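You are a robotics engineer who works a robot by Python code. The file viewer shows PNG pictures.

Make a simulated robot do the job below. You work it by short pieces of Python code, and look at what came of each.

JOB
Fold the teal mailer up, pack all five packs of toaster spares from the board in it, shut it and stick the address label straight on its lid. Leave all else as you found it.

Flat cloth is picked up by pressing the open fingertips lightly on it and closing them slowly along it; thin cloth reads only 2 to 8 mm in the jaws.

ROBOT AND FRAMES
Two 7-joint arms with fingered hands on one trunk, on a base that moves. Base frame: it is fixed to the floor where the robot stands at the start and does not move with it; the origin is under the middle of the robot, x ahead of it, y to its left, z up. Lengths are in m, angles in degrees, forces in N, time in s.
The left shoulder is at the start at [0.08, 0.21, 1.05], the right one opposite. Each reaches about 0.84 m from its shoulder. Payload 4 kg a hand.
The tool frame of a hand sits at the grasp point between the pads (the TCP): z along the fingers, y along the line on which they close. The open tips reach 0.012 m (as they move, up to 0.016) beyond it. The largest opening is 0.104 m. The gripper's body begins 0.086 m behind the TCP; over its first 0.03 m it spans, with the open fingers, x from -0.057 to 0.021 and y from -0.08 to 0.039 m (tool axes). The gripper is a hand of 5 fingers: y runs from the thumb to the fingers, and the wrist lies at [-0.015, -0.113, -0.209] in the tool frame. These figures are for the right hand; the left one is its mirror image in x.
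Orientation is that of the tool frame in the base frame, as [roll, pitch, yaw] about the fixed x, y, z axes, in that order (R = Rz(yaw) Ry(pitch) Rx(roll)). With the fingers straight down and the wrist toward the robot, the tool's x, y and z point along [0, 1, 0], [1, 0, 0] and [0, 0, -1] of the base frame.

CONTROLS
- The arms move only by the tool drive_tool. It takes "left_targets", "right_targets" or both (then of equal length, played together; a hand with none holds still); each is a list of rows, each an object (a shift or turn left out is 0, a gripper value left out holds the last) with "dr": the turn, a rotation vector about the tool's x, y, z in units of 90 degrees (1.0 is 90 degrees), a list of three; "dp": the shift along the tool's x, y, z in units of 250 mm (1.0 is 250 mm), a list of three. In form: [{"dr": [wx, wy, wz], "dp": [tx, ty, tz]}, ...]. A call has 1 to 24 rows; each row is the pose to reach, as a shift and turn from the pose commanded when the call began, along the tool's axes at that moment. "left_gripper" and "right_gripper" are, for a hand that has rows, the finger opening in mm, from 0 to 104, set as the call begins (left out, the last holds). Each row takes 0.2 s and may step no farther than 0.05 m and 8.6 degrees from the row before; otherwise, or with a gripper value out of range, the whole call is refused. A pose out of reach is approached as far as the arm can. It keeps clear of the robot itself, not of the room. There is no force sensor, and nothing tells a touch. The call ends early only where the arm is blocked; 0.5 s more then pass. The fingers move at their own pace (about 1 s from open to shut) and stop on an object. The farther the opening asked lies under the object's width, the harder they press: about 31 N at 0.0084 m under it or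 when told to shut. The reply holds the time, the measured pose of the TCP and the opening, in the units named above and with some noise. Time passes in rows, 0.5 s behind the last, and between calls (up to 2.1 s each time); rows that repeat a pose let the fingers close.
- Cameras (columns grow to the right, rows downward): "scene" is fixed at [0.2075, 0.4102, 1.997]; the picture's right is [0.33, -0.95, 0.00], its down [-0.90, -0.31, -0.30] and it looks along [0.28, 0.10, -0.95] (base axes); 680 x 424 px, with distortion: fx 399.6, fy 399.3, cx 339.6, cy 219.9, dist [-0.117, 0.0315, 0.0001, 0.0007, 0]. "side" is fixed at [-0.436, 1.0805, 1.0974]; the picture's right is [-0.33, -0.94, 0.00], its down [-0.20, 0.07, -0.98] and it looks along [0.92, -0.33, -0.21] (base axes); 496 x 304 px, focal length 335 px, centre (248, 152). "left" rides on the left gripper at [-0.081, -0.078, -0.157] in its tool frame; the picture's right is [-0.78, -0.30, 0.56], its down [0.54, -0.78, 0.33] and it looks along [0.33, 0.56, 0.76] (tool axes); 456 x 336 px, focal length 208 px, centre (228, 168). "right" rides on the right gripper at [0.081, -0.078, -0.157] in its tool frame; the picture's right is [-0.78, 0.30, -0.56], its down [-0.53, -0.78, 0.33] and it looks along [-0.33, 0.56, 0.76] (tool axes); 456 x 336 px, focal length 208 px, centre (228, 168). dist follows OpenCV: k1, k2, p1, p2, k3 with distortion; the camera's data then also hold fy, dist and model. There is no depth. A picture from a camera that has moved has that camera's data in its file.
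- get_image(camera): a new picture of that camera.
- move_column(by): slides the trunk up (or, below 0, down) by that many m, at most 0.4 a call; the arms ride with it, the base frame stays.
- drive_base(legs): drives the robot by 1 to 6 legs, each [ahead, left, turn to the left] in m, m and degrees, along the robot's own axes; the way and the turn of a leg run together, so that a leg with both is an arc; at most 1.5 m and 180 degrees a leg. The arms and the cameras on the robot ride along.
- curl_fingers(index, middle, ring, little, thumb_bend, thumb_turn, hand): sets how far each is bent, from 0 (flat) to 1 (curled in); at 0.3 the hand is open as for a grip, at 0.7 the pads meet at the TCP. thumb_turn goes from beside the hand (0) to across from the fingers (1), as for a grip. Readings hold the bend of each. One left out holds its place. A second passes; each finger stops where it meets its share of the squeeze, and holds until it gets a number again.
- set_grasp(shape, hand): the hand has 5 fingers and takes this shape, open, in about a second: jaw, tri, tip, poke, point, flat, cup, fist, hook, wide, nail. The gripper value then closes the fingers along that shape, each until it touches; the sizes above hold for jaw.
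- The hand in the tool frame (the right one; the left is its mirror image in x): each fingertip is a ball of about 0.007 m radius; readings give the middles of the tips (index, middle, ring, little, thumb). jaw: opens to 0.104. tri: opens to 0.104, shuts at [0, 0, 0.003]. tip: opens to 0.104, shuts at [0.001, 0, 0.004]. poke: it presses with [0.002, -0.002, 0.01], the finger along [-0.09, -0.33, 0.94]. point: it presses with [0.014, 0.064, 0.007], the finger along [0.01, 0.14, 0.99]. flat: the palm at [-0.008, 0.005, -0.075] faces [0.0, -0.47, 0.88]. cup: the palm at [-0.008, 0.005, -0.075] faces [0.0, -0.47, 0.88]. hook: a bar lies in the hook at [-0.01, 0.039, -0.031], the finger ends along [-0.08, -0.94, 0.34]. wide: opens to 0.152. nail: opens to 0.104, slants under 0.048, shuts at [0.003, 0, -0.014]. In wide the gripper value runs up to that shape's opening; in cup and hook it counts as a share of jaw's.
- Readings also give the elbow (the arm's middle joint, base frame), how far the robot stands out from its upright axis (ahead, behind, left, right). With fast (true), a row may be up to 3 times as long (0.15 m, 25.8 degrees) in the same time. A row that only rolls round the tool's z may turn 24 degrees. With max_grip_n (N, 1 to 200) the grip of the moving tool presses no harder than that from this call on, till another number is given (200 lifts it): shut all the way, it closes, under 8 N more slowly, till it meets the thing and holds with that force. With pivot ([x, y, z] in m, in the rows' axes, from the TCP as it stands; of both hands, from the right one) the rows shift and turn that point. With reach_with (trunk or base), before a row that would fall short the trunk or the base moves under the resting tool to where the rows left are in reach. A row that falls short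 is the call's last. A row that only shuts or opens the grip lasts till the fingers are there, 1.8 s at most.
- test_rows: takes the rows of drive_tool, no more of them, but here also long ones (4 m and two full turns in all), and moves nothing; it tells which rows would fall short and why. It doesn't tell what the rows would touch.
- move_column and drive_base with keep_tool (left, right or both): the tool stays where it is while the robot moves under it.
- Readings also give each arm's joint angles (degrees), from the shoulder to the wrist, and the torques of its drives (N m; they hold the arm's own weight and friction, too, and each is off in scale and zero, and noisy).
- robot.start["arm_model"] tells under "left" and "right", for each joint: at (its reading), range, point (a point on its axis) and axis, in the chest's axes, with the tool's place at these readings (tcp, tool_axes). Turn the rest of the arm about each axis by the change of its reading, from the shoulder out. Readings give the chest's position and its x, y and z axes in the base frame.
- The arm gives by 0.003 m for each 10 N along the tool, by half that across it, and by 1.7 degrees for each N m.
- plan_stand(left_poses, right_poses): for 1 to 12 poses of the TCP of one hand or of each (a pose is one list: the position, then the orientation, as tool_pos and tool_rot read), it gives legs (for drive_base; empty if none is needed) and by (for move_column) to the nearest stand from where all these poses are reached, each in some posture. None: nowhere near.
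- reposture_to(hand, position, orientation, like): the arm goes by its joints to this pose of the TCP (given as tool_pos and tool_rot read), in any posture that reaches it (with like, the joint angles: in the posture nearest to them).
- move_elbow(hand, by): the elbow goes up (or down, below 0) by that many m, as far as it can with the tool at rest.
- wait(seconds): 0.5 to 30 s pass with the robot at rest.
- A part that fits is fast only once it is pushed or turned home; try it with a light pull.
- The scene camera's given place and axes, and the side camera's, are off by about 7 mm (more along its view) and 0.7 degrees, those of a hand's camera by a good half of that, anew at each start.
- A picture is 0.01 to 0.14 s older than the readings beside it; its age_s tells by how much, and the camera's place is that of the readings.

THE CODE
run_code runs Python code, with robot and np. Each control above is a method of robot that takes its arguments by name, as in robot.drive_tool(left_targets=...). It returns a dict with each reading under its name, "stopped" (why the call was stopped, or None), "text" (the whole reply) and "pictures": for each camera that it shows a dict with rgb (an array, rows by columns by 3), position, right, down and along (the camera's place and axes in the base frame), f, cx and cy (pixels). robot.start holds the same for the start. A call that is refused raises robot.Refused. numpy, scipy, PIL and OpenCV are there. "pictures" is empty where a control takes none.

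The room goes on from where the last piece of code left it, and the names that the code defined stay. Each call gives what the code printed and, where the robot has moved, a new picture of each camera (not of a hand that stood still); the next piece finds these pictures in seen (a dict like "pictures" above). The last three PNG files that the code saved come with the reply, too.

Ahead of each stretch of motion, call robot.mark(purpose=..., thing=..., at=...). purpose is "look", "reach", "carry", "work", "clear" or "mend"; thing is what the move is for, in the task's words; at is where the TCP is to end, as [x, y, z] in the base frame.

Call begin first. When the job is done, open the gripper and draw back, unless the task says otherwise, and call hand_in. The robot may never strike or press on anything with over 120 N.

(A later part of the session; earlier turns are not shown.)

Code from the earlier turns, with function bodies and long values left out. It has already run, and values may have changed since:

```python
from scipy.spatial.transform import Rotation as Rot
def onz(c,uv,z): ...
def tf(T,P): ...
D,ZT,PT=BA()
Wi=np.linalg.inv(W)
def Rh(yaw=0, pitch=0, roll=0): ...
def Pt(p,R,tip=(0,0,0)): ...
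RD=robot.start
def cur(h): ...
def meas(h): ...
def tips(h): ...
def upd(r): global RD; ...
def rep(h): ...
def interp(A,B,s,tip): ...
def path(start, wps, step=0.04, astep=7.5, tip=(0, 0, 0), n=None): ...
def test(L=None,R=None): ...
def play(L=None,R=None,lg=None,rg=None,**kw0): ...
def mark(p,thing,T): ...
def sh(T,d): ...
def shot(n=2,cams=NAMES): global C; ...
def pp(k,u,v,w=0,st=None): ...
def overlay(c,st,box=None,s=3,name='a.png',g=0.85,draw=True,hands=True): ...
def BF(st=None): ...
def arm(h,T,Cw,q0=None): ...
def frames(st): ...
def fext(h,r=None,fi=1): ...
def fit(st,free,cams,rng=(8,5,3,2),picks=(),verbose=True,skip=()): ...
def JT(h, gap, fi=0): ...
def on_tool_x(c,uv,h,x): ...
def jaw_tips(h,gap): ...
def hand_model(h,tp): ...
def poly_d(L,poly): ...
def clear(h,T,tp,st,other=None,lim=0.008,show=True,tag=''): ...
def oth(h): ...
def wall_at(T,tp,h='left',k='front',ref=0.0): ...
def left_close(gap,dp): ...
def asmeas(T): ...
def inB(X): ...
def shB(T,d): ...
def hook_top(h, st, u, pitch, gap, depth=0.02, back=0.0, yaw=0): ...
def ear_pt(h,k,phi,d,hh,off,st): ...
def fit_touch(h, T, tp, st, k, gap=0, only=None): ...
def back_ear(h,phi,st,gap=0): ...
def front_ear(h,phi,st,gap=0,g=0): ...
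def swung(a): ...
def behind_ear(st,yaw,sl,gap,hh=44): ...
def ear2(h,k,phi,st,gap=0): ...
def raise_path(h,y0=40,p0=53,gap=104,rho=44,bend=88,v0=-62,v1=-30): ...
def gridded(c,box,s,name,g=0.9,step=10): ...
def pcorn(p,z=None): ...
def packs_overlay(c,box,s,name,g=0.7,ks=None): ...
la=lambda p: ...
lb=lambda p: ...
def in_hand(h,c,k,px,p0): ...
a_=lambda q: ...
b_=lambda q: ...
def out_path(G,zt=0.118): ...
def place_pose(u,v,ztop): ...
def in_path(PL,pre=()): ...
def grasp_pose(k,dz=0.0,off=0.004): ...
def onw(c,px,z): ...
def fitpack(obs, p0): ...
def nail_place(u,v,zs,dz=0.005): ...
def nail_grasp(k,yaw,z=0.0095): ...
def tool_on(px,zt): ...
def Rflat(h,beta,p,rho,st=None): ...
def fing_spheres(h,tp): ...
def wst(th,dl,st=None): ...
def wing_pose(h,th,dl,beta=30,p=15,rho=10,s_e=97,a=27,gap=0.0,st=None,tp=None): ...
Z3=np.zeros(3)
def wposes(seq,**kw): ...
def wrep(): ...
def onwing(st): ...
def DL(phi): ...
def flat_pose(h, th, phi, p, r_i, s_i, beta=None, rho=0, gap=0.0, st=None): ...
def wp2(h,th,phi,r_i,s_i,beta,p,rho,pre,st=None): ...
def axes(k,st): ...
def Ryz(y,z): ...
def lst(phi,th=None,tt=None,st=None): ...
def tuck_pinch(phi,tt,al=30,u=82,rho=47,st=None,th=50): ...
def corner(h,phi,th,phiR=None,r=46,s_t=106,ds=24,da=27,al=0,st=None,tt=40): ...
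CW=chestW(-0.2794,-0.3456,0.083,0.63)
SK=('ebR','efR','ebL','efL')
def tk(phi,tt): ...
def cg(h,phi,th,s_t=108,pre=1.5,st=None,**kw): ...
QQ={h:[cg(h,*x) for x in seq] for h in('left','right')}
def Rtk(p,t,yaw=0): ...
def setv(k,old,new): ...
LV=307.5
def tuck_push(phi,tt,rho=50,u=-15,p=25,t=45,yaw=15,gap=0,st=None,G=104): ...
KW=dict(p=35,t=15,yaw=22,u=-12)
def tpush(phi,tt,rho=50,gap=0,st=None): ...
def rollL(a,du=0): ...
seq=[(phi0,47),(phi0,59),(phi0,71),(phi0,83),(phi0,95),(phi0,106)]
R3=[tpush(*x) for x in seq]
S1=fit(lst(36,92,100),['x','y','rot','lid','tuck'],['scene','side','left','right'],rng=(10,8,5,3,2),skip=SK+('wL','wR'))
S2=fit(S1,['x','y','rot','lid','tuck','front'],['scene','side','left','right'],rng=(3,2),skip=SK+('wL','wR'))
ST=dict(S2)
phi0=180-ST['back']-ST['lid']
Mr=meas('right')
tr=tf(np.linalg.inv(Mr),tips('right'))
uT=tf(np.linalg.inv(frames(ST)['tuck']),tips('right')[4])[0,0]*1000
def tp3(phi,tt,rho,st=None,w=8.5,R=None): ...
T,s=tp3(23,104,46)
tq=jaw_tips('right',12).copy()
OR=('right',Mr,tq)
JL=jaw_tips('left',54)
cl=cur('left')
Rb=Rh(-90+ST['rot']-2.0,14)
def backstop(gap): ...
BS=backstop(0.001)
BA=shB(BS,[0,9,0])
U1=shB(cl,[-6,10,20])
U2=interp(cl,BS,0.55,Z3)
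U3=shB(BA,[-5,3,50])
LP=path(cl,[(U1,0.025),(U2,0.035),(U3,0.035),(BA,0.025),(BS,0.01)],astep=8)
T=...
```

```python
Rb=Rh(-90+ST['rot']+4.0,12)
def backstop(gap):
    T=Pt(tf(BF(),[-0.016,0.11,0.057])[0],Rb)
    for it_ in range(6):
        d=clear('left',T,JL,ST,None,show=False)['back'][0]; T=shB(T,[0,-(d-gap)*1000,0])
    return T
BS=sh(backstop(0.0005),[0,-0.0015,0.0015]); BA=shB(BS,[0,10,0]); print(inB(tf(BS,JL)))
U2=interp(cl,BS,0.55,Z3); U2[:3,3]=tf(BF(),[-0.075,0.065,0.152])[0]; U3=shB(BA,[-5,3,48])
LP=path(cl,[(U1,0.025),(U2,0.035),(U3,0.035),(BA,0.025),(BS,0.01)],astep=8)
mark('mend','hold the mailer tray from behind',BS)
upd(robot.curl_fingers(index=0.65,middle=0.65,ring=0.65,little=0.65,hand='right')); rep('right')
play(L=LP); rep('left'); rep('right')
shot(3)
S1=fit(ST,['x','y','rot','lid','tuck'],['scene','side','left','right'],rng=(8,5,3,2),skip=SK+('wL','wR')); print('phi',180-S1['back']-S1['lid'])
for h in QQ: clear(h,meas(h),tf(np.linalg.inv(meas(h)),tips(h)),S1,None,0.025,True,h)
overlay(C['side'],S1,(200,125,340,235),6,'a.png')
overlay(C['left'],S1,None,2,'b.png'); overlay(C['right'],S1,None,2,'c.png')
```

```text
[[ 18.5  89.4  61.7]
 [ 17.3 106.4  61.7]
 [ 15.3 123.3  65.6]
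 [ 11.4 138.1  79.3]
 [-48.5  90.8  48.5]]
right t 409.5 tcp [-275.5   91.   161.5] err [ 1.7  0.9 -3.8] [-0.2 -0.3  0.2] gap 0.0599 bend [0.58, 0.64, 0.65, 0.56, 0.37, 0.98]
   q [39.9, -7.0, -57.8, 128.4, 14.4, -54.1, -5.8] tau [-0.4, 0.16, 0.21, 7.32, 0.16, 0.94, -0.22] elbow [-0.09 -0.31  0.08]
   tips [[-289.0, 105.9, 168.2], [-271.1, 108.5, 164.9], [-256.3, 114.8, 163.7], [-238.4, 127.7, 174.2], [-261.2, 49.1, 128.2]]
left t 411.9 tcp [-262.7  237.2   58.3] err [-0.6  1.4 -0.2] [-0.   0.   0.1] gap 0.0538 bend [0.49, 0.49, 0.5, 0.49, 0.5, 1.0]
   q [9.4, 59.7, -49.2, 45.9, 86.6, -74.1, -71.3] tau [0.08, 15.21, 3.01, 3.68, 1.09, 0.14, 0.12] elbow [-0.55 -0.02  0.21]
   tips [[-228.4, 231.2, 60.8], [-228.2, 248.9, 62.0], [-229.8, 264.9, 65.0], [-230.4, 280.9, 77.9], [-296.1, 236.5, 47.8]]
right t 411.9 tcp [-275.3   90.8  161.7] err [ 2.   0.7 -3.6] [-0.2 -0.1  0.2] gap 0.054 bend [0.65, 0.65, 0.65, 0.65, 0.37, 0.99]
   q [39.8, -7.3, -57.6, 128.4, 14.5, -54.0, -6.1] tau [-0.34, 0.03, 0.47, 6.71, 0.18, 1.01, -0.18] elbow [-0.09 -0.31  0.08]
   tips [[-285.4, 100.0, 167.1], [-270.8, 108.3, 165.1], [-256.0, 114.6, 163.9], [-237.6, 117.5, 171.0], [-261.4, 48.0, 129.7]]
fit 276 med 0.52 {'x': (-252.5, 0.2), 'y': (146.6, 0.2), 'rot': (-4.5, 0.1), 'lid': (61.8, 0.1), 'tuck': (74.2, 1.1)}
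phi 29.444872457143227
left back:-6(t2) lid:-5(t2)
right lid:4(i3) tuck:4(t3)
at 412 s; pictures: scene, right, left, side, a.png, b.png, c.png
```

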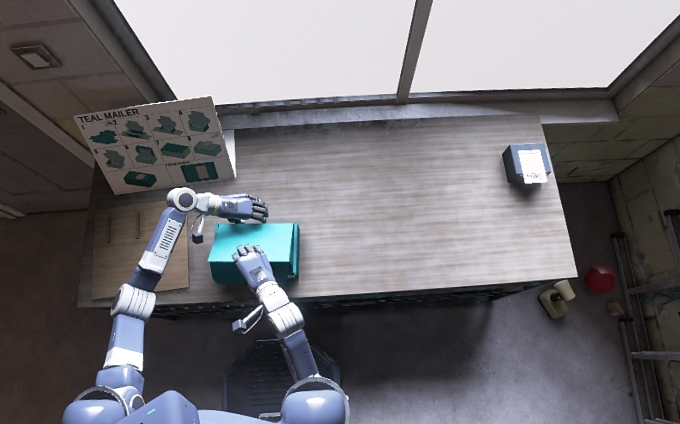

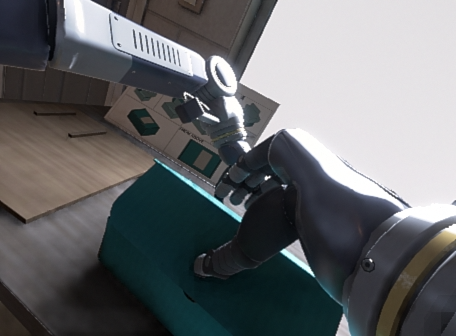

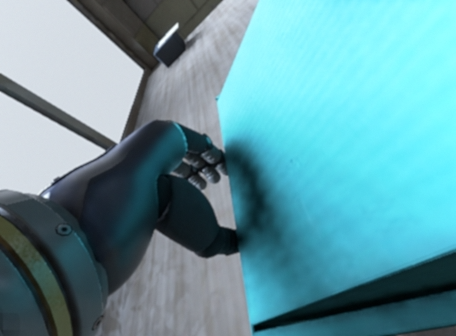

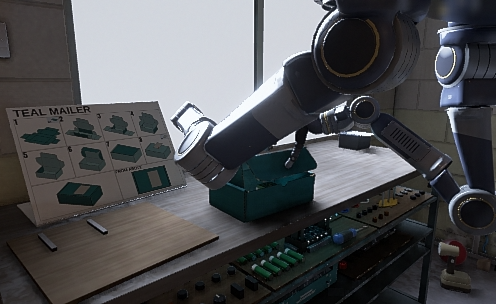

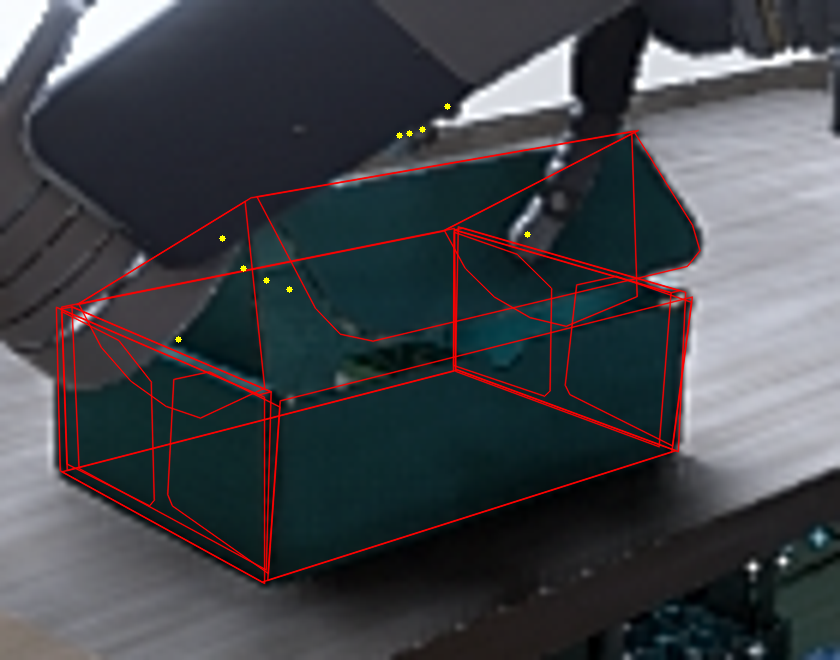

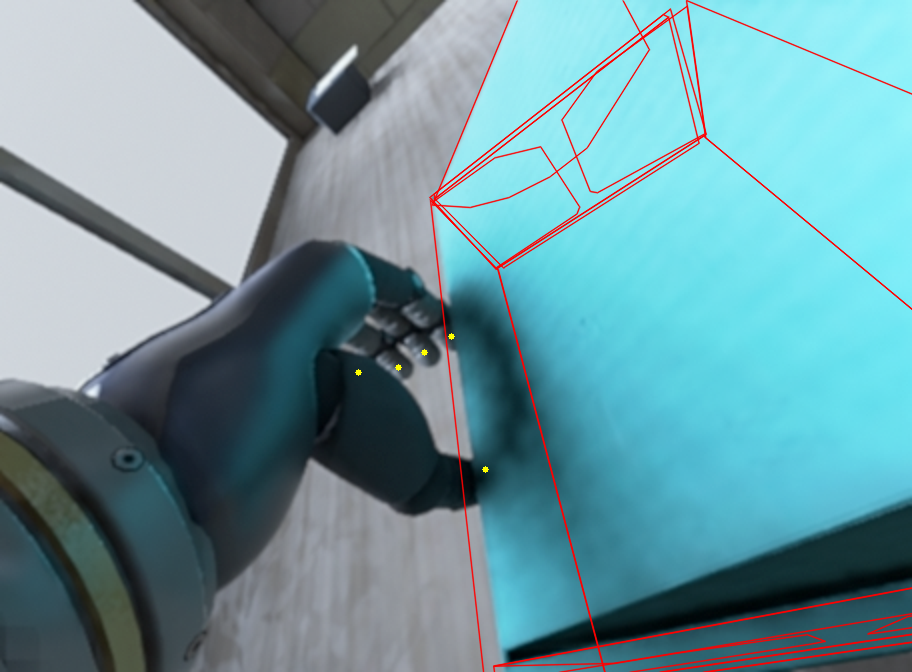

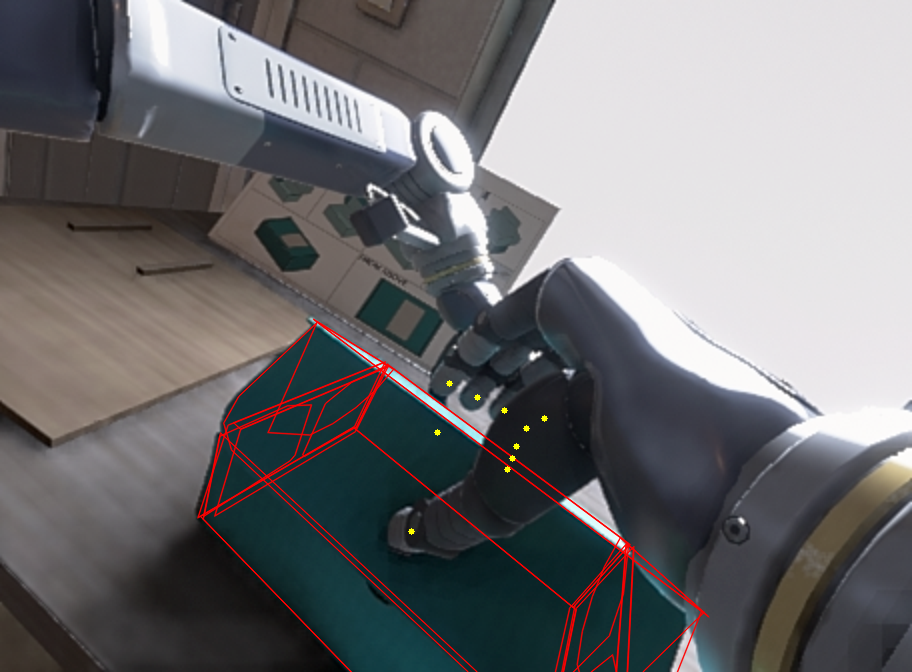

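```python
Mr=meas('right'); cr=cur('right'); tr=tf(np.linalg.inv(Mr),tips('right')); print(np.round(tr*1000,1))
ER=Mr[:3,3]-cr[:3,3]
print('thumb on tuck',np.round(tf(np.linalg.inv(frames(ST)['tuck']),tips('right')[4])*1000-[0,LV,0],1))
def tp4(phi,tt,rho,dv=0,st=None,R=None,w=8.5):
    s=lst(phi,92,tt,st); return shB(sh(Pt(pp('tuck',uT,LV+rho,-w,s),cr[:3,:3] if R is None else R,tr[4]),-ER),[0,dv,0])
R4=[tp4(30.5,82,48,3),tp4(31,93,48,5),tp4(31,104,48,6)]
print([np.round((T[:3,3]-cr[:3,3])*1000,1) for T in R4])
mark('work','tuck flap of the mailer lid',R4[-1])
play(R=R4); rep('right'); rep('left')
shot(3)
S1=fit({**lst(31,92,101),'y':144},['x','y','rot','lid','tuck'],['scene','side','left','right'],rng=(8,5,3,2),skip=SK+('wL','wR')); print('phi',180-S1['back']-S1['lid'])
for h in QQ: clear(h,meas(h),tf(np.linalg.inv(meas(h)),tips(h)),S1,None,0.025,True,h)
overlay(C['side'],S1,(200,125,340,235),6,'a.png',draw=False)
overlay(C['scene'],S1,(190,195,320,305),7,'b.png'); overlay(C['right'],S1,(70,130,380,336),3,'c.png',draw=False)
```

```text
[[  5.6  13.    4. ]
 [-11.2  14.2   3. ]
 [-27.1  14.3   0.3]
 [-42.8  15.5 -12. ]
 [  1.1 -55.2   1. ]]
thumb on tuck [[-4.9 45.8 -8.8]]
[array([ 1.9,  7.3, -6. ]), array([  2.4,  16.4, -11. ]), array([  2.9,  25.3, -16. ])]
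right t 413.0 tcp [-272.1  115.9  144.9] err [ 2.2  0.5 -4.3] [-0.4 -0.2  0.1] gap 0.0552 bend [0.65, 0.65, 0.65, 0.65, 0.37, 0.98]
   q [40.3, -2.3, -57.1, 122.7, 17.9, -50.9, -5.1] tau [0.01, 0.51, 1.09, 7.02, -0.15, 1.25, -0.27] elbow [-0.08 -0.3   0.07]
   tips [[-282.3, 125.1, 150.3], [-267.7, 133.3, 148.2], [-252.9, 139.6, 147.0], [-234.4, 142.5, 154.1], [-259.0, 72.1, 111.5]]
left t 413.0 tcp [-262.1  237.4   58.8] err [-0.   1.5  0.3] [-0.2 -0.1 -0.1] gap 0.0537 bend [0.49, 0.49, 0.5, 0.49, 0.5, 1.0]
   q [9.1, 60.0, -49.0, 45.3, 86.8, -74.2, -71.5] tau [-0.59, 14.72, 2.84, 4.56, 1.37, -0.25, 0.24] elbow [-0.55 -0.02  0.21]
   tips [[-229.2, 230.6, 62.0], [-227.6, 248.9, 62.5], [-229.1, 264.9, 65.4], [-229.7, 281.1, 78.3], [-295.0, 237.4, 49.1]]
fit 337 med 0.58 {'x': (-252.7, 0.3), 'y': (150.5, 0.2), 'rot': (-4.1, 0.1), 'lid': (62.1, 0.1), 'tuck': (90.1, 0.5)}
phi 29.101202912624593
left back:-7(t2) lid:-7(t2)
right front:23(t3) lid:1(i3) tuck:-7(t3)
at 413 s; pictures: scene, right, side, a.png, b.png, c.png
```

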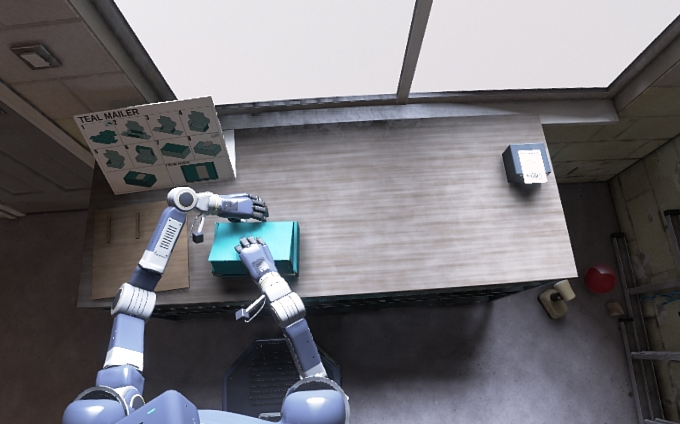

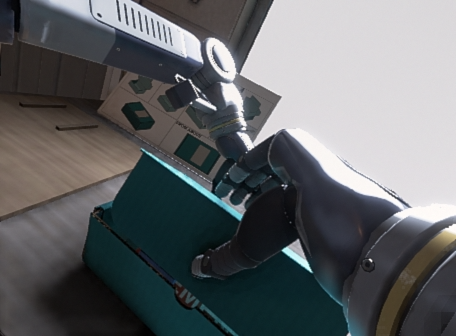

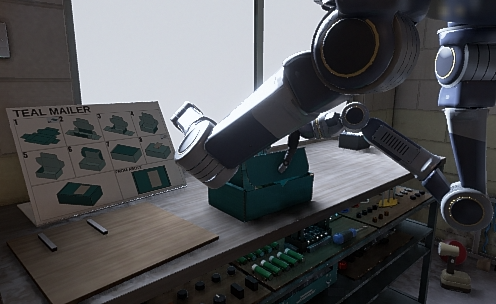

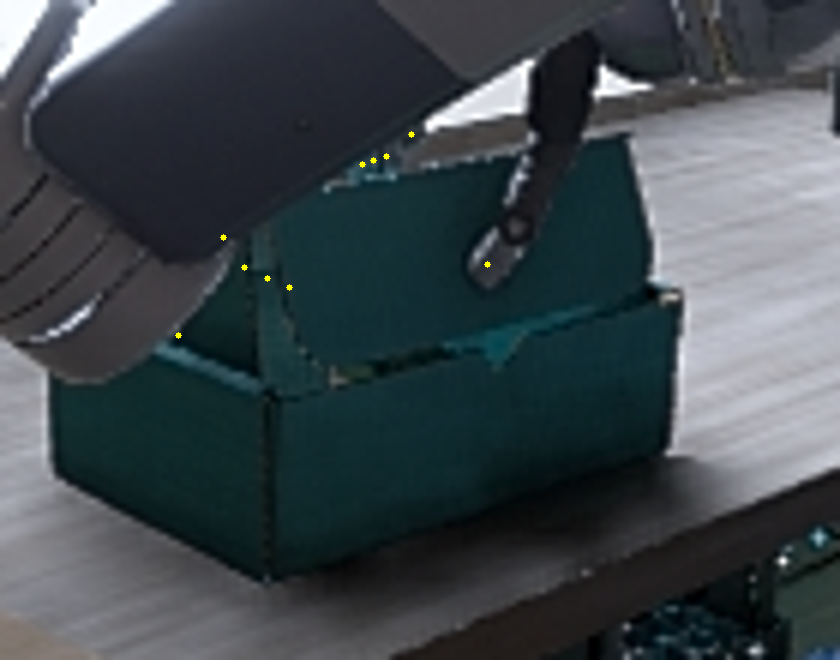

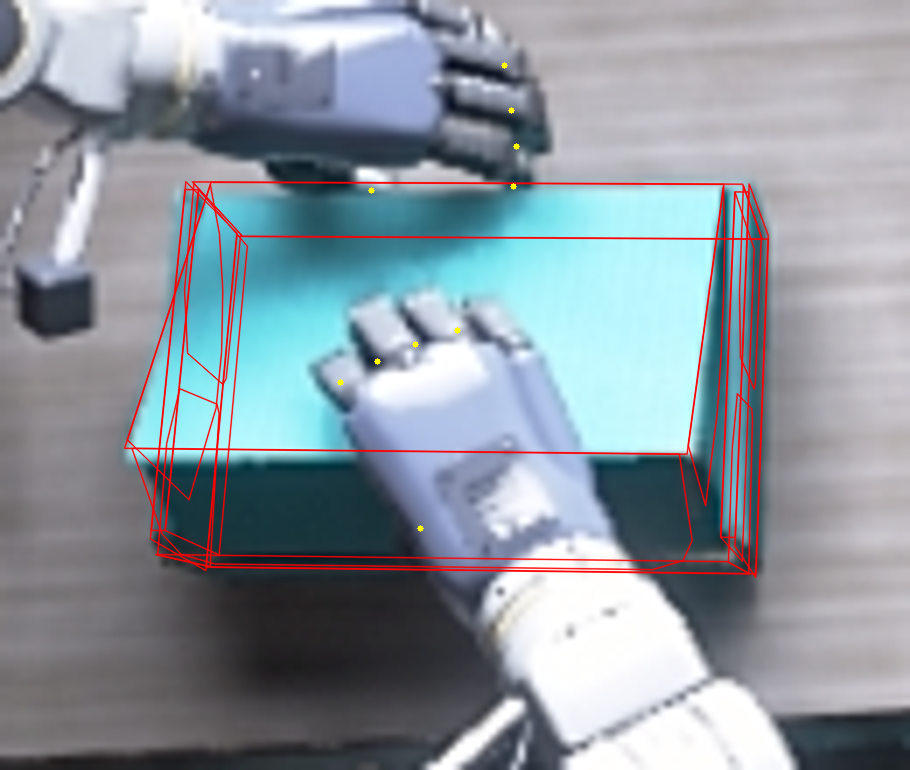

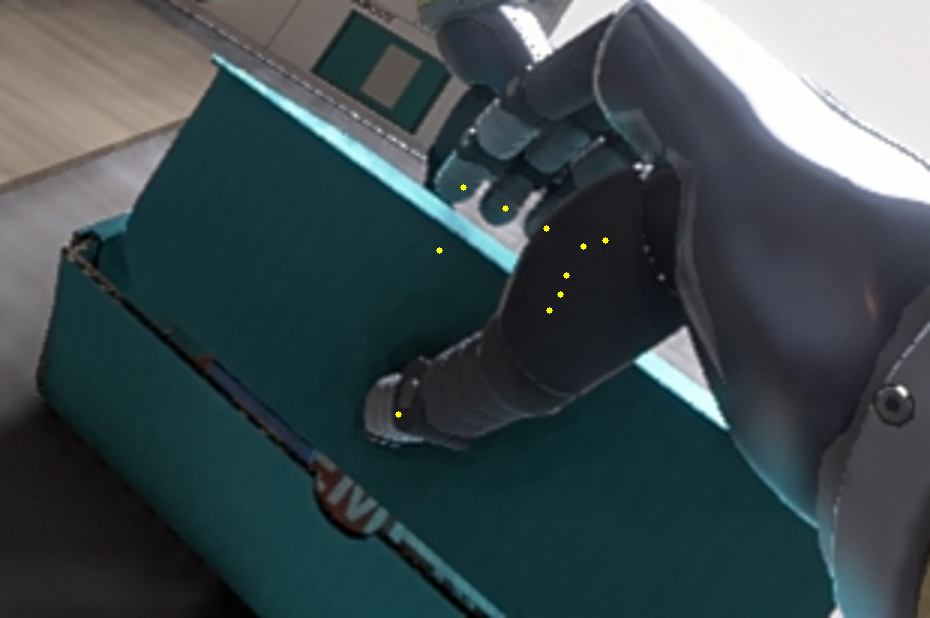

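```python
ST={**S1,'y':147.8,'rot':-3.7,'tuck':97}
def edge_vz(obs):
    Bi=np.linalg.inv(BF())@Wi; A=[];b=[]
    for c,px in obs:
        o=tf(Bi,c['position'])[0]; q_=tf(Bi,onz(c,px,ZT+0.08))[0]; d=(q_-o)[1:]; n=np.array([d[1],-d[0]])/np.linalg.norm(d); A.append(n); b.append(n@o[1:])
    return np.linalg.lstsq(np.array(A),np.array(b),rcond=None)[0]*1000
rp=lambda p:(C['right'],(70+p[0]/3,130+p[1]/3)); sp=lambda p:(C['side'],(200+p[0]/6,125+p[1]/6))
print('tuck tip',edge_vz([rp(p) for p in[(210,358),(318,452),(405,520)]]+[sp(p) for p in[(345,368),(450,347),(610,310)]]))
print('wall top',edge_vz([rp(p) for p in[(200,372),(310,465),(395,540)]]+[sp(p) for p in[(345,388),(450,365),(610,322)]]))
print('model',inB(pp('tuck',0,379.5,0,ST)),inB(pp('front',0,-154.5,0,ST)),'thumb',np.round(tf(np.linalg.inv(frames(ST)['tuck']),tips('right')[4])*1000-[0,LV,0],1),inB(tips('right')[4]))
print(np.round(tf(np.linalg.inv(frames(ST)['lid']),tips('right'))*1000-[0,154.5,0]))
```

```text
tuck tip [-74.1116  78.4197]
wall top [-74.2833  71.0159]
model [[ -0.  -82.4  85.8]] [[ -0.  -84.7  77.7]] thumb [[-1.4 45.7 -3.6]] [[ -1.4 -75.9 111.5]]
[[-28. 125. -13.]
 [-14. 116. -16.]
 [  0. 109. -18.]
 [ 19. 109. -26.]
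 [ -1. 151.  46.]]
at 413 s; pictures: none, as the robot has not moved
```

```python
cr=cur('right'); T=shB(cr,[0,7.5,-1])
mark('work','tuck flap of the mailer lid',T)
play(R=[T]); rep('right'); rep('left')
shot(3)
overlay(C['side'],ST,(200,125,340,235),6,'a.png',draw=False)
overlay(C['scene'],ST,(190,195,320,305),7,'b.png',draw=False); overlay(C['right'],ST,(70,130,380,336),3,'c.png',draw=False)
```

```text
right t 413.8 tcp [-273.8  121.4  145. ] err [ 0.  -1.5 -3.2] [-0.4 -0.2  0.1] gap 0.0556 bend [0.65, 0.65, 0.65, 0.65, 0.37, 0.98]
   q [40.1, 0.0, -57.3, 121.6, 18.2, -50.6, -3.3] tau [0.81, 1.27, 1.3, 7.07, -0.05, 1.38, -0.28] elbow [-0.07 -0.29  0.07]
   tips [[-284.0, 130.6, 150.4], [-269.4, 138.8, 148.3], [-254.6, 145.1, 147.2], [-236.1, 148.0, 154.3], [-260.7, 77.7, 111.6]]
left t 413.8 tcp [-262.5  237.9   58.9] err [-0.4  2.   0.4] [-0.2 -0.1 -0.1] gap 0.0561 bend [0.49, 0.49, 0.5, 0.49, 0.46, 1.0]
   q [9.1, 60.0, -49.0, 45.3, 86.8, -74.2, -71.5] tau [-1.02, 14.67, 2.57, 4.37, 1.58, -0.53, 0.24] elbow [-0.55 -0.02  0.21]
   tips [[-227.3, 232.1, 62.2], [-227.9, 249.4, 62.6], [-229.5, 265.4, 65.5], [-230.0, 281.5, 78.4], [-296.8, 238.3, 47.8]]
at 414 s; pictures: scene, right, side, a.png, b.png, c.png
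```

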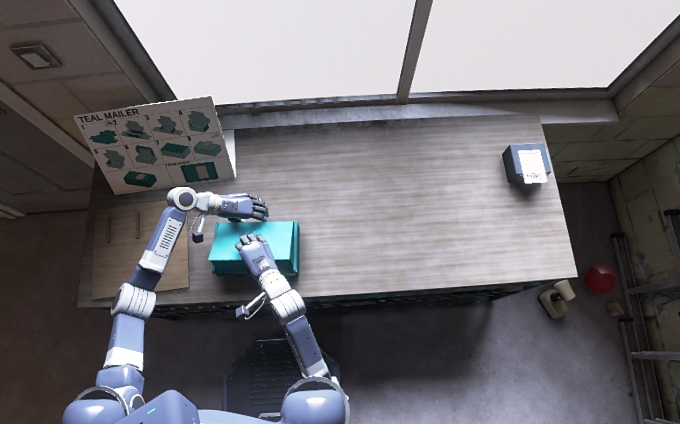

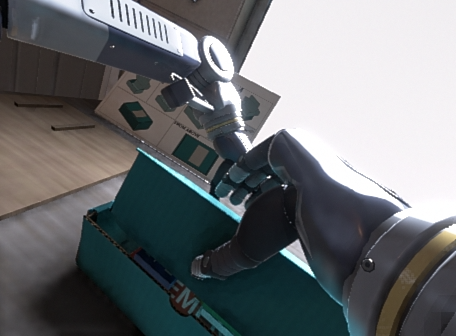

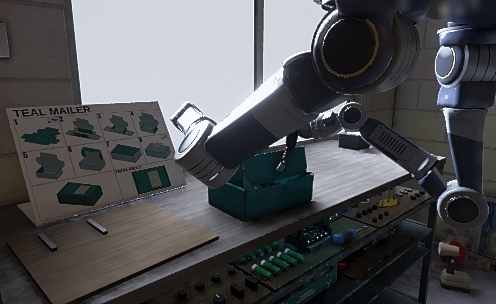

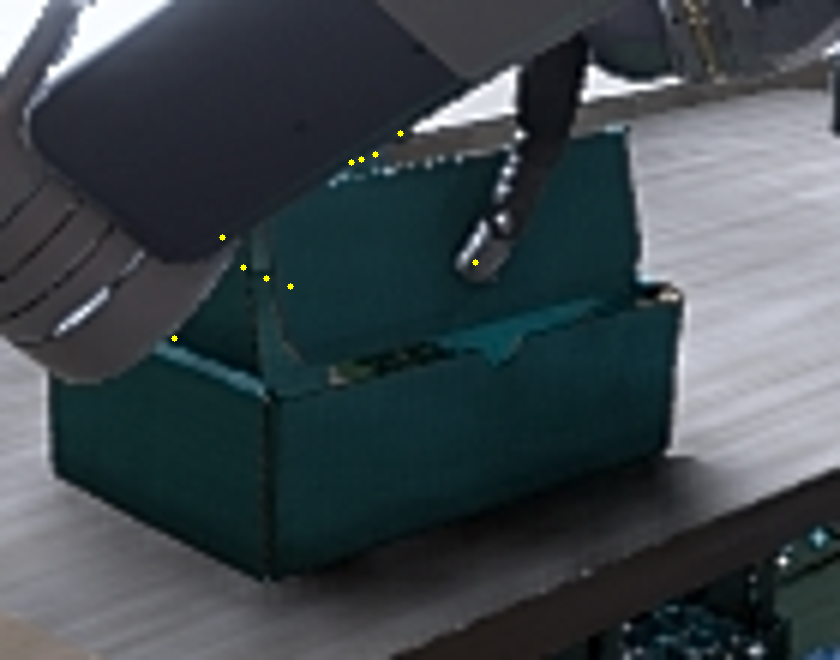

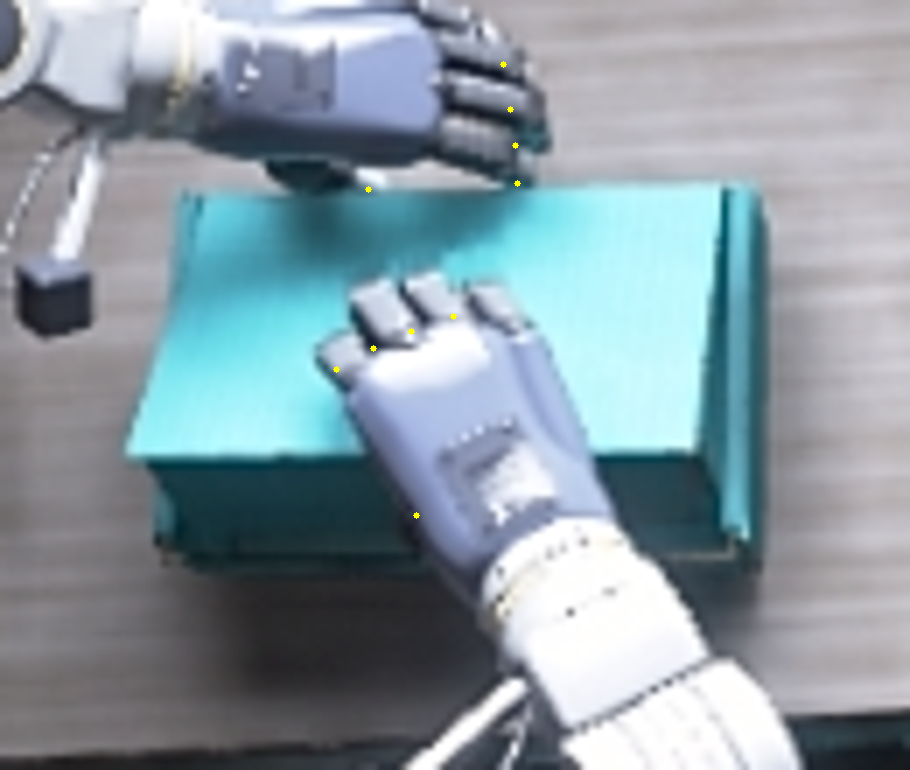

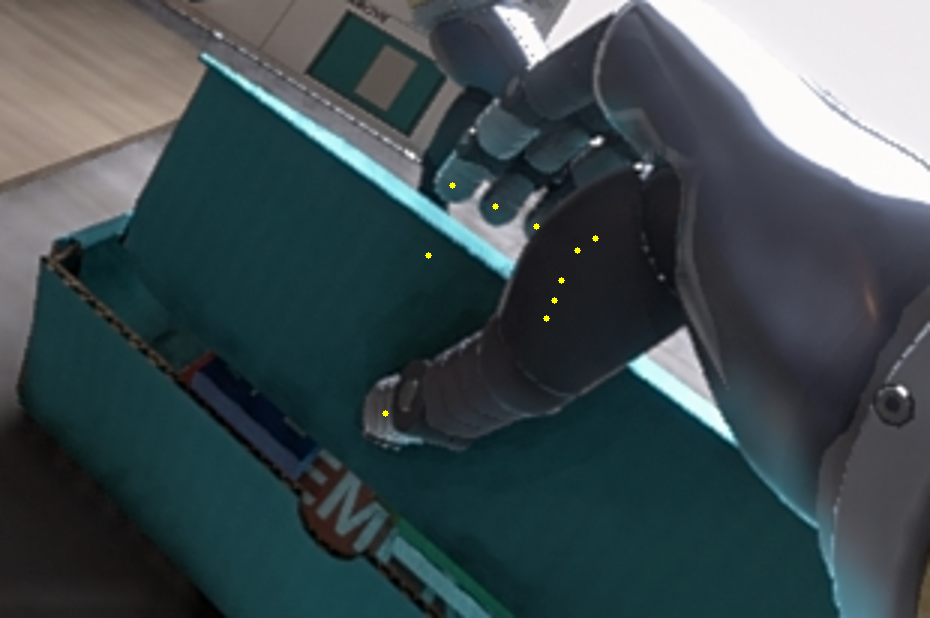

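```python
ST['tuck']=104; ST['lid']=180-ST['back']-30.3
cr=cur('right'); GR=np.linalg.inv(frames(ST)['lid'])@cr
R5=[frames(lst(p))['lid']@GR for p in(27.3,24.3,21.3)]
print(inB(tf(R5[-1],tr))+np.round(ER*1000))
mark('work','mailer lid, tuck guided inside',R5[-1])
play(R=R5); rep('right'); rep('left')
shot(3)
S1=fit(lst(23,92,103),['x','y','rot','lid','tuck'],['scene','side','right'],rng=(5,3,2),skip=SK+('wL','wR')); print('phi',180-S1['back']-S1['lid'])
overlay(C['side'],S1,(200,125,340,235),6,'a.png',draw=False)
overlay(C['scene'],S1,(190,195,320,305),7,'b.png'); overlay(C['right'],S1,(50,130,360,336),3,'c.png',draw=False)
```

```text
[[-28.1 -27.3 133.8]
 [-14.1 -18.  133.2]
 [  0.3 -10.7 133.1]
 [ 18.5  -7.8 140.7]
 [ -1.  -71.1  88.7]]
right t 414.9 tcp [-273.4  111.7  127.2] err [ 1.1 -1.5 -3.8] [-0.4 -0.1 -0. ] gap 0.0546 bend [0.65, 0.65, 0.65, 0.65, 0.37, 0.98]
   q [39.4, -16.5, -49.5, 119.9, 31.2, -38.1, -34.6] tau [-0.56, -0.59, 0.31, 7.43, 0.21, 1.07, -0.28] elbow [-0.12 -0.35  0.09]
   tips [[-283.5, 120.0, 133.9], [-268.9, 128.5, 133.2], [-254.1, 134.8, 133.2], [-235.7, 136.5, 140.8], [-260.0, 73.3, 87.9]]
left t 414.9 tcp [-261.9  237.7   58.9] err [0.2 1.9 0.4] [-0.2 -0.2 -0.2] gap 0.0533 bend [0.49, 0.49, 0.5, 0.49, 0.5, 1.0]
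   q [9.0, 60.1, -49.0, 45.2, 86.9, -74.3, -71.6] tau [-0.37, 14.16, 2.68, 4.61, 1.39, -0.54, 0.26] elbow [-0.55 -0.02  0.21]
   tips [[-227.0, 232.5, 61.8], [-227.3, 249.2, 62.7], [-228.9, 265.2, 65.6], [-229.4, 281.3, 78.5], [-294.1, 237.6, 49.1]]
fit 270 med 0.76 {'x': (-252.6, 0.3), 'y': (150.8, 0.3), 'rot': (-3.6, 0.2), 'lid': (68.2, 0.1), 'tuck': (109.1, 1.1)}
phi 22.956087398497402
at 415 s; pictures: scene, right, left, side, a.png, b.png, c.png
```

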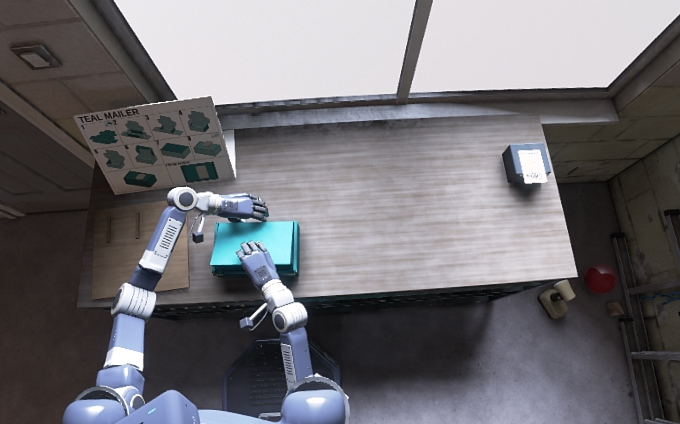

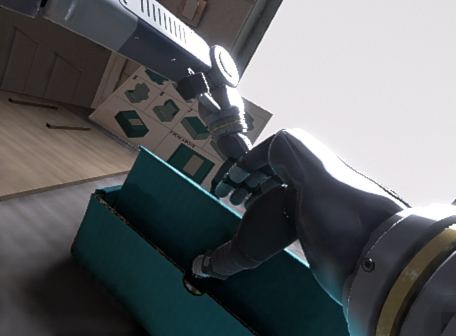

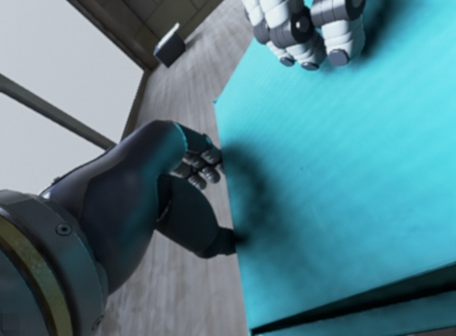

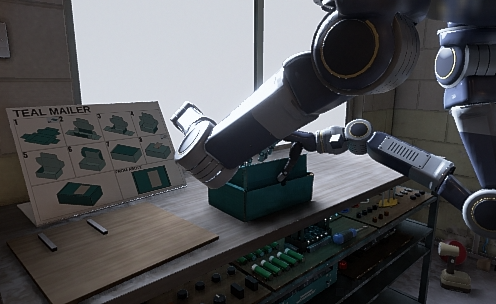

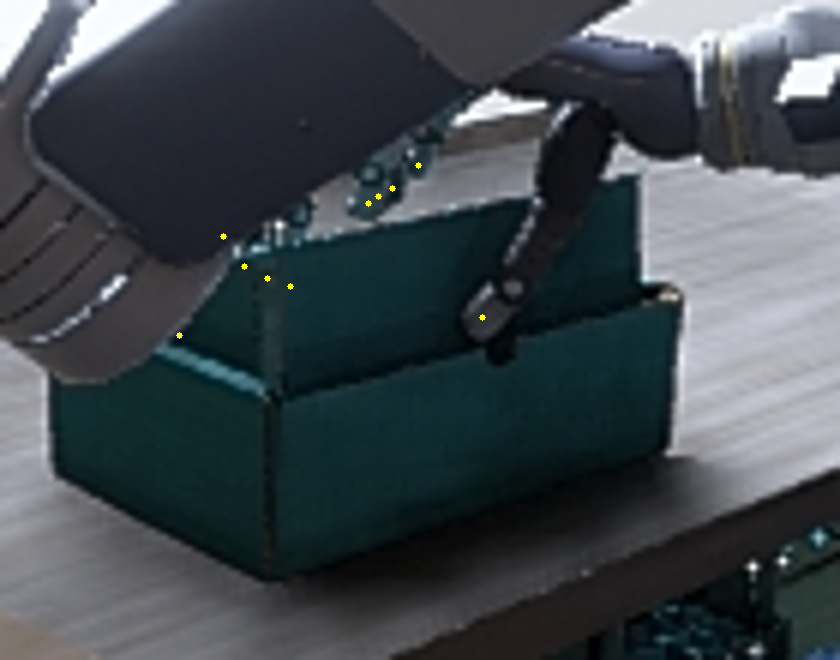

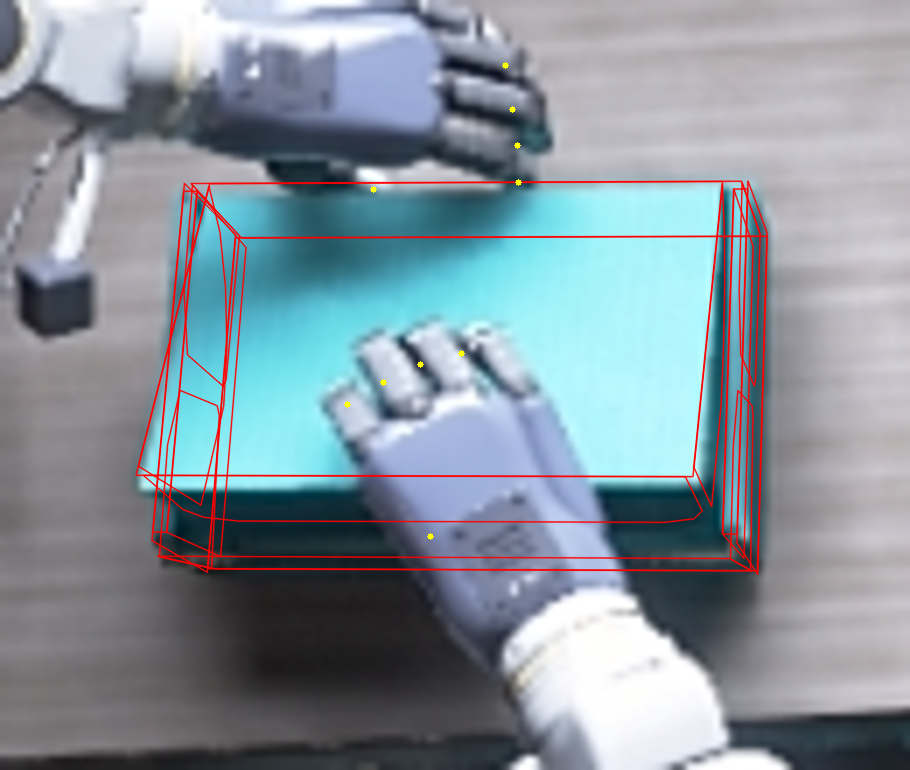

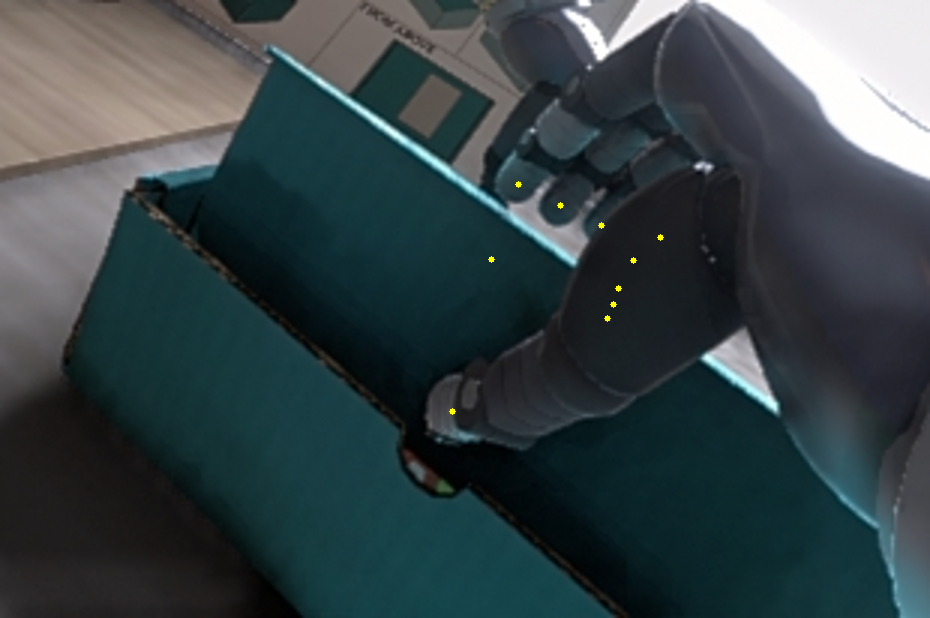

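```python
ST={**ST,'x':-252.4,'y':148.3,'rot':-3.5}
cr=cur('right'); tr=tf(np.linalg.inv(meas('right')),tips('right'))
Rend=Rtk(0,3,22); r0=Rot.from_matrix(cr[:3,:3]); dr=(Rot.from_matrix(Rend)*r0.inv()).as_rotvec()
def lidpress(phi,f,s_=122,u=-27,deep=0.0):
    s=lst(phi,92,95); R=(Rot.from_rotvec(dr*f)*r0).as_matrix(); T=Pt(pp('lid',u,154.5+s_,-12,s),R,tr[0])
    S_,N_=hand_model('right',tr); idx=[i for i,n in enumerate(N_) if n in('i3','m3','r3')]
    w=(-tf(np.linalg.inv(frames(s)['lid']),tf(T,S_[idx,:3]))[:,2]-S_[idx,3]-0.0011).min()
    return sh(T,frames(s)['lid'][:3,2]*(w+deep)),s
seq=[(21,0.17),(19.5,0.34),(17,0.51),(14,0.68),(10.5,0.85),(7,1),(3.5,1),(0.5,1),(-1,1)]
R6=[]
for phi,f in seq:
    T,s=lidpress(phi,f,deep=0.001); clear('right',T,tr,s,oth('right'),0.012,True,f'{phi} {inB(tf(T,tr[[0,4]])).tolist()}'); R6.append(sh(T,[-0.001,0,0.0025]))
print(np.round((R6[0][:3,3]-cr[:3,3])*1000,1)); test(R=R6)
```

```text
21 [[-27.0, -32.0, 131.2], [1.3, -82.0, 91.9]] front:3(t3) lid:-1(i3) tuck:-5(t3)
19.5 [[-27.0, -33.3, 128.2], [2.8, -87.8, 96.7]] front:7(t3) lid:-1(i3) tuck:3(t3)
17 [[-27.0, -35.5, 123.1], [3.6, -93.5, 99.8]] front:12(t3) lid:-1(i3) tuck:11(t3)
14 [[-27.0, -37.7, 116.8], [3.8, -98.4, 102.2]] lid:-1(i3)
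10.5 [[-27.0, -40.0, 109.3], [3.3, -102.4, 103.5]] lid:-1(i3)
7 [[-27.0, -41.7, 101.7], [2.4, -104.8, 103.8]] lid:-1(i3)
3.5 [[-27.0, -42.9, 94.1], [2.4, -106.0, 96.3]] lid:-1(i3)
0.5 [[-27.0, -43.6, 87.6], [2.4, -106.7, 89.8]] lid:-1(i3)
-1 [[-27.0, -43.8, 84.4], [2.4, -106.9, 86.5]] lid:-1(i3)
[ 2.5 -4.3 -2.5]
every row is in reach
right fingertips at the last pose, as now bent (base frame): [[0.339, 0.768, 0.842], [0.351, 0.755, 0.841], [0.361, 0.743, 0.845], [0.374, 0.732, 0.856], [0.29, 0.719, 0.844]]
at 415 s; pictures: scene, side
```

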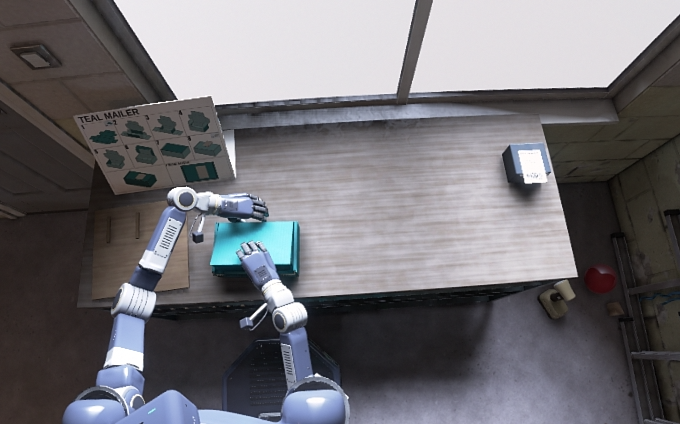

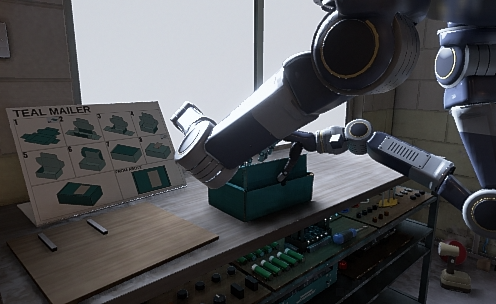

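```python
mark('work','mailer lid, pressed shut',R6[-1])
play(R=R6); rep('right'); print(fext('right')); rep('left')
shot(3)
overlay(C['side'],S1,(200,125,340,235),6,'a.png',draw=False)
overlay(C['left'],S1,None,2,'b.png',draw=False); overlay(C['right'],S1,None,2,'c.png',draw=False)
```

```text
right t 417.2 tcp [-272.8   96.7   92.8] err [0.6 0.9 2.2] [ 0.5 -0.  -0.1] gap 0.0545 bend [0.64, 0.62, 0.65, 0.65, 0.38, 1.0]
   q [19.3, 33.6, -60.0, 111.8, 14.4, -92.2, 33.6] tau [-0.59, 3.31, 1.22, 1.81, 0.2, -1.04, -0.13] elbow [-0.   -0.12  0.11]
   tips [[-282.5, 108.3, 89.0], [-267.3, 116.4, 88.0], [-251.6, 118.8, 91.3], [-236.5, 125.0, 102.8], [-254.7, 45.8, 90.0]]
[-2.2  4.3  7.2]
left t 417.2 tcp [-262.2  237.3   59.2] err [-0.1  1.4  0.7] [-0.1 -0.1 -0. ] gap 0.054 bend [0.49, 0.49, 0.5, 0.49, 0.5, 1.0]
   q [9.2, 59.8, -49.1, 45.7, 86.7, -74.1, -71.3] tau [0.11, 15.43, 2.98, 3.76, 1.05, 0.22, 0.11] elbow [-0.55 -0.02  0.21]
   tips [[-227.3, 232.2, 62.1], [-227.6, 248.9, 62.9], [-229.2, 264.9, 65.9], [-229.8, 281.0, 78.8], [-296.3, 236.1, 49.1]]
at 417 s; pictures: scene, right, side, a.png, b.png, c.png
```

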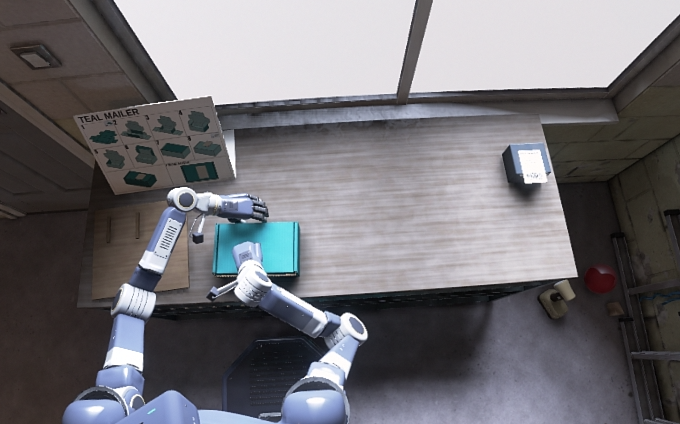

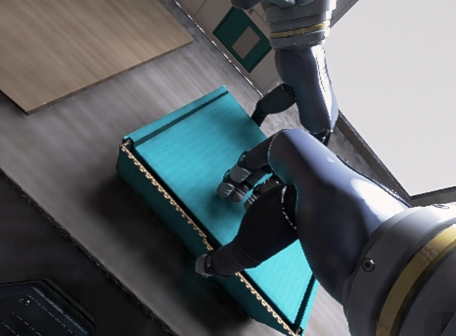

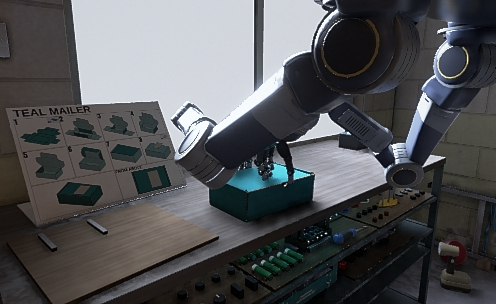

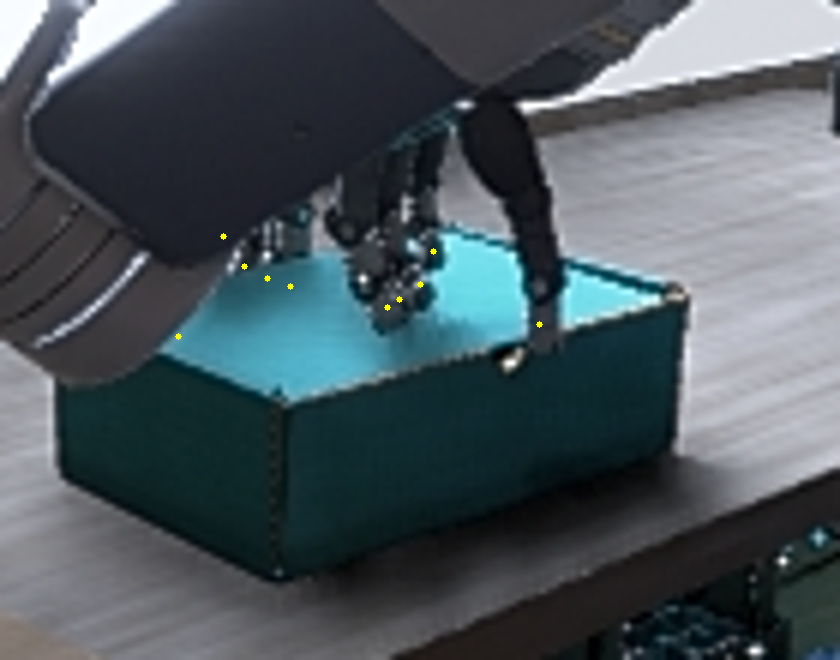

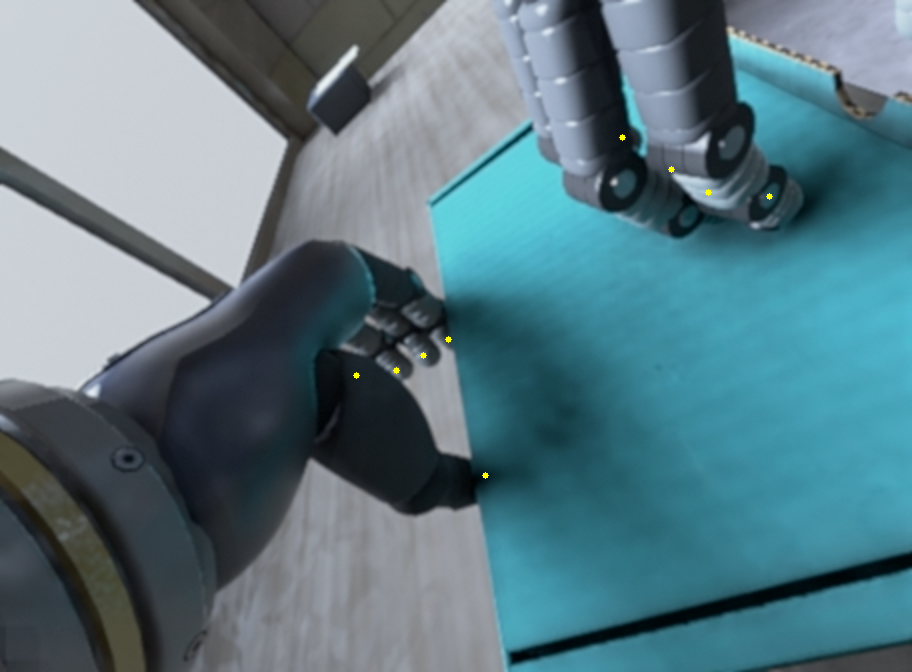

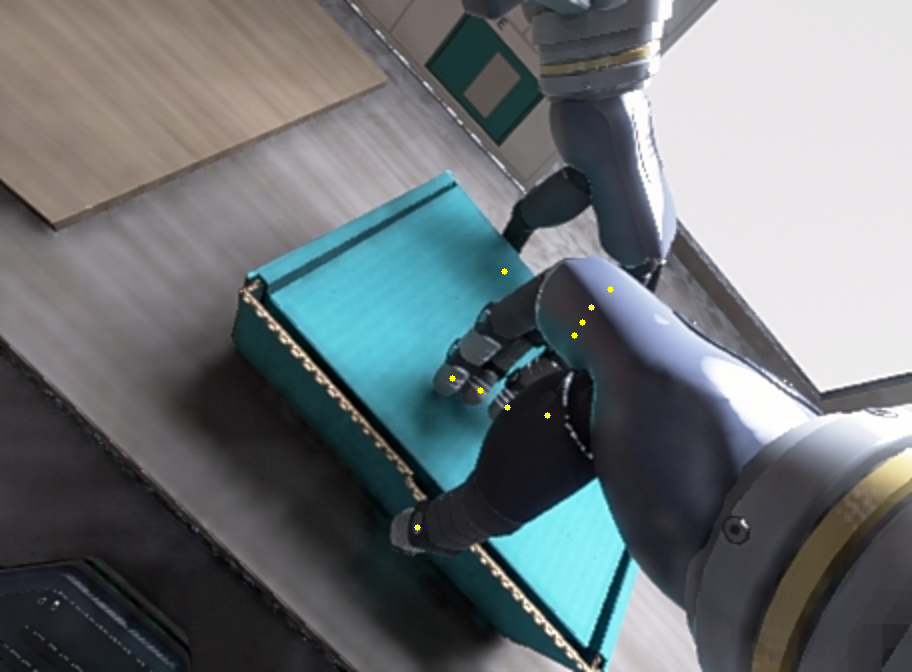

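```python
shot(10,['scene','left','side','right'])
gridded(C['scene'],(495,135,565,195),14,'a.png',g=1.3,step=5)
gridded(C['left'],(145,10,200,72),14,'b.png',g=0.8,step=5)
gridded(C['right'],(205,0,285,80),11,'c.png',g=0.7,step=5)
for p in[(0.985,0.106,0.826),(1.031,-0.003,0.826),(0.886,0.065,0.826),(0.860,0.0325,0.828),(0.891,-0.039,0.828)]: print(np.round(tf(Wi,p)[0]*1000))
```

```text
[579. 443.  67.]
[697. 443.  67.]
[578. 336.  67.]
[597. 300.  69.]
[675. 300.  69.]
at 417 s; pictures: a.png, b.png, c.png
```

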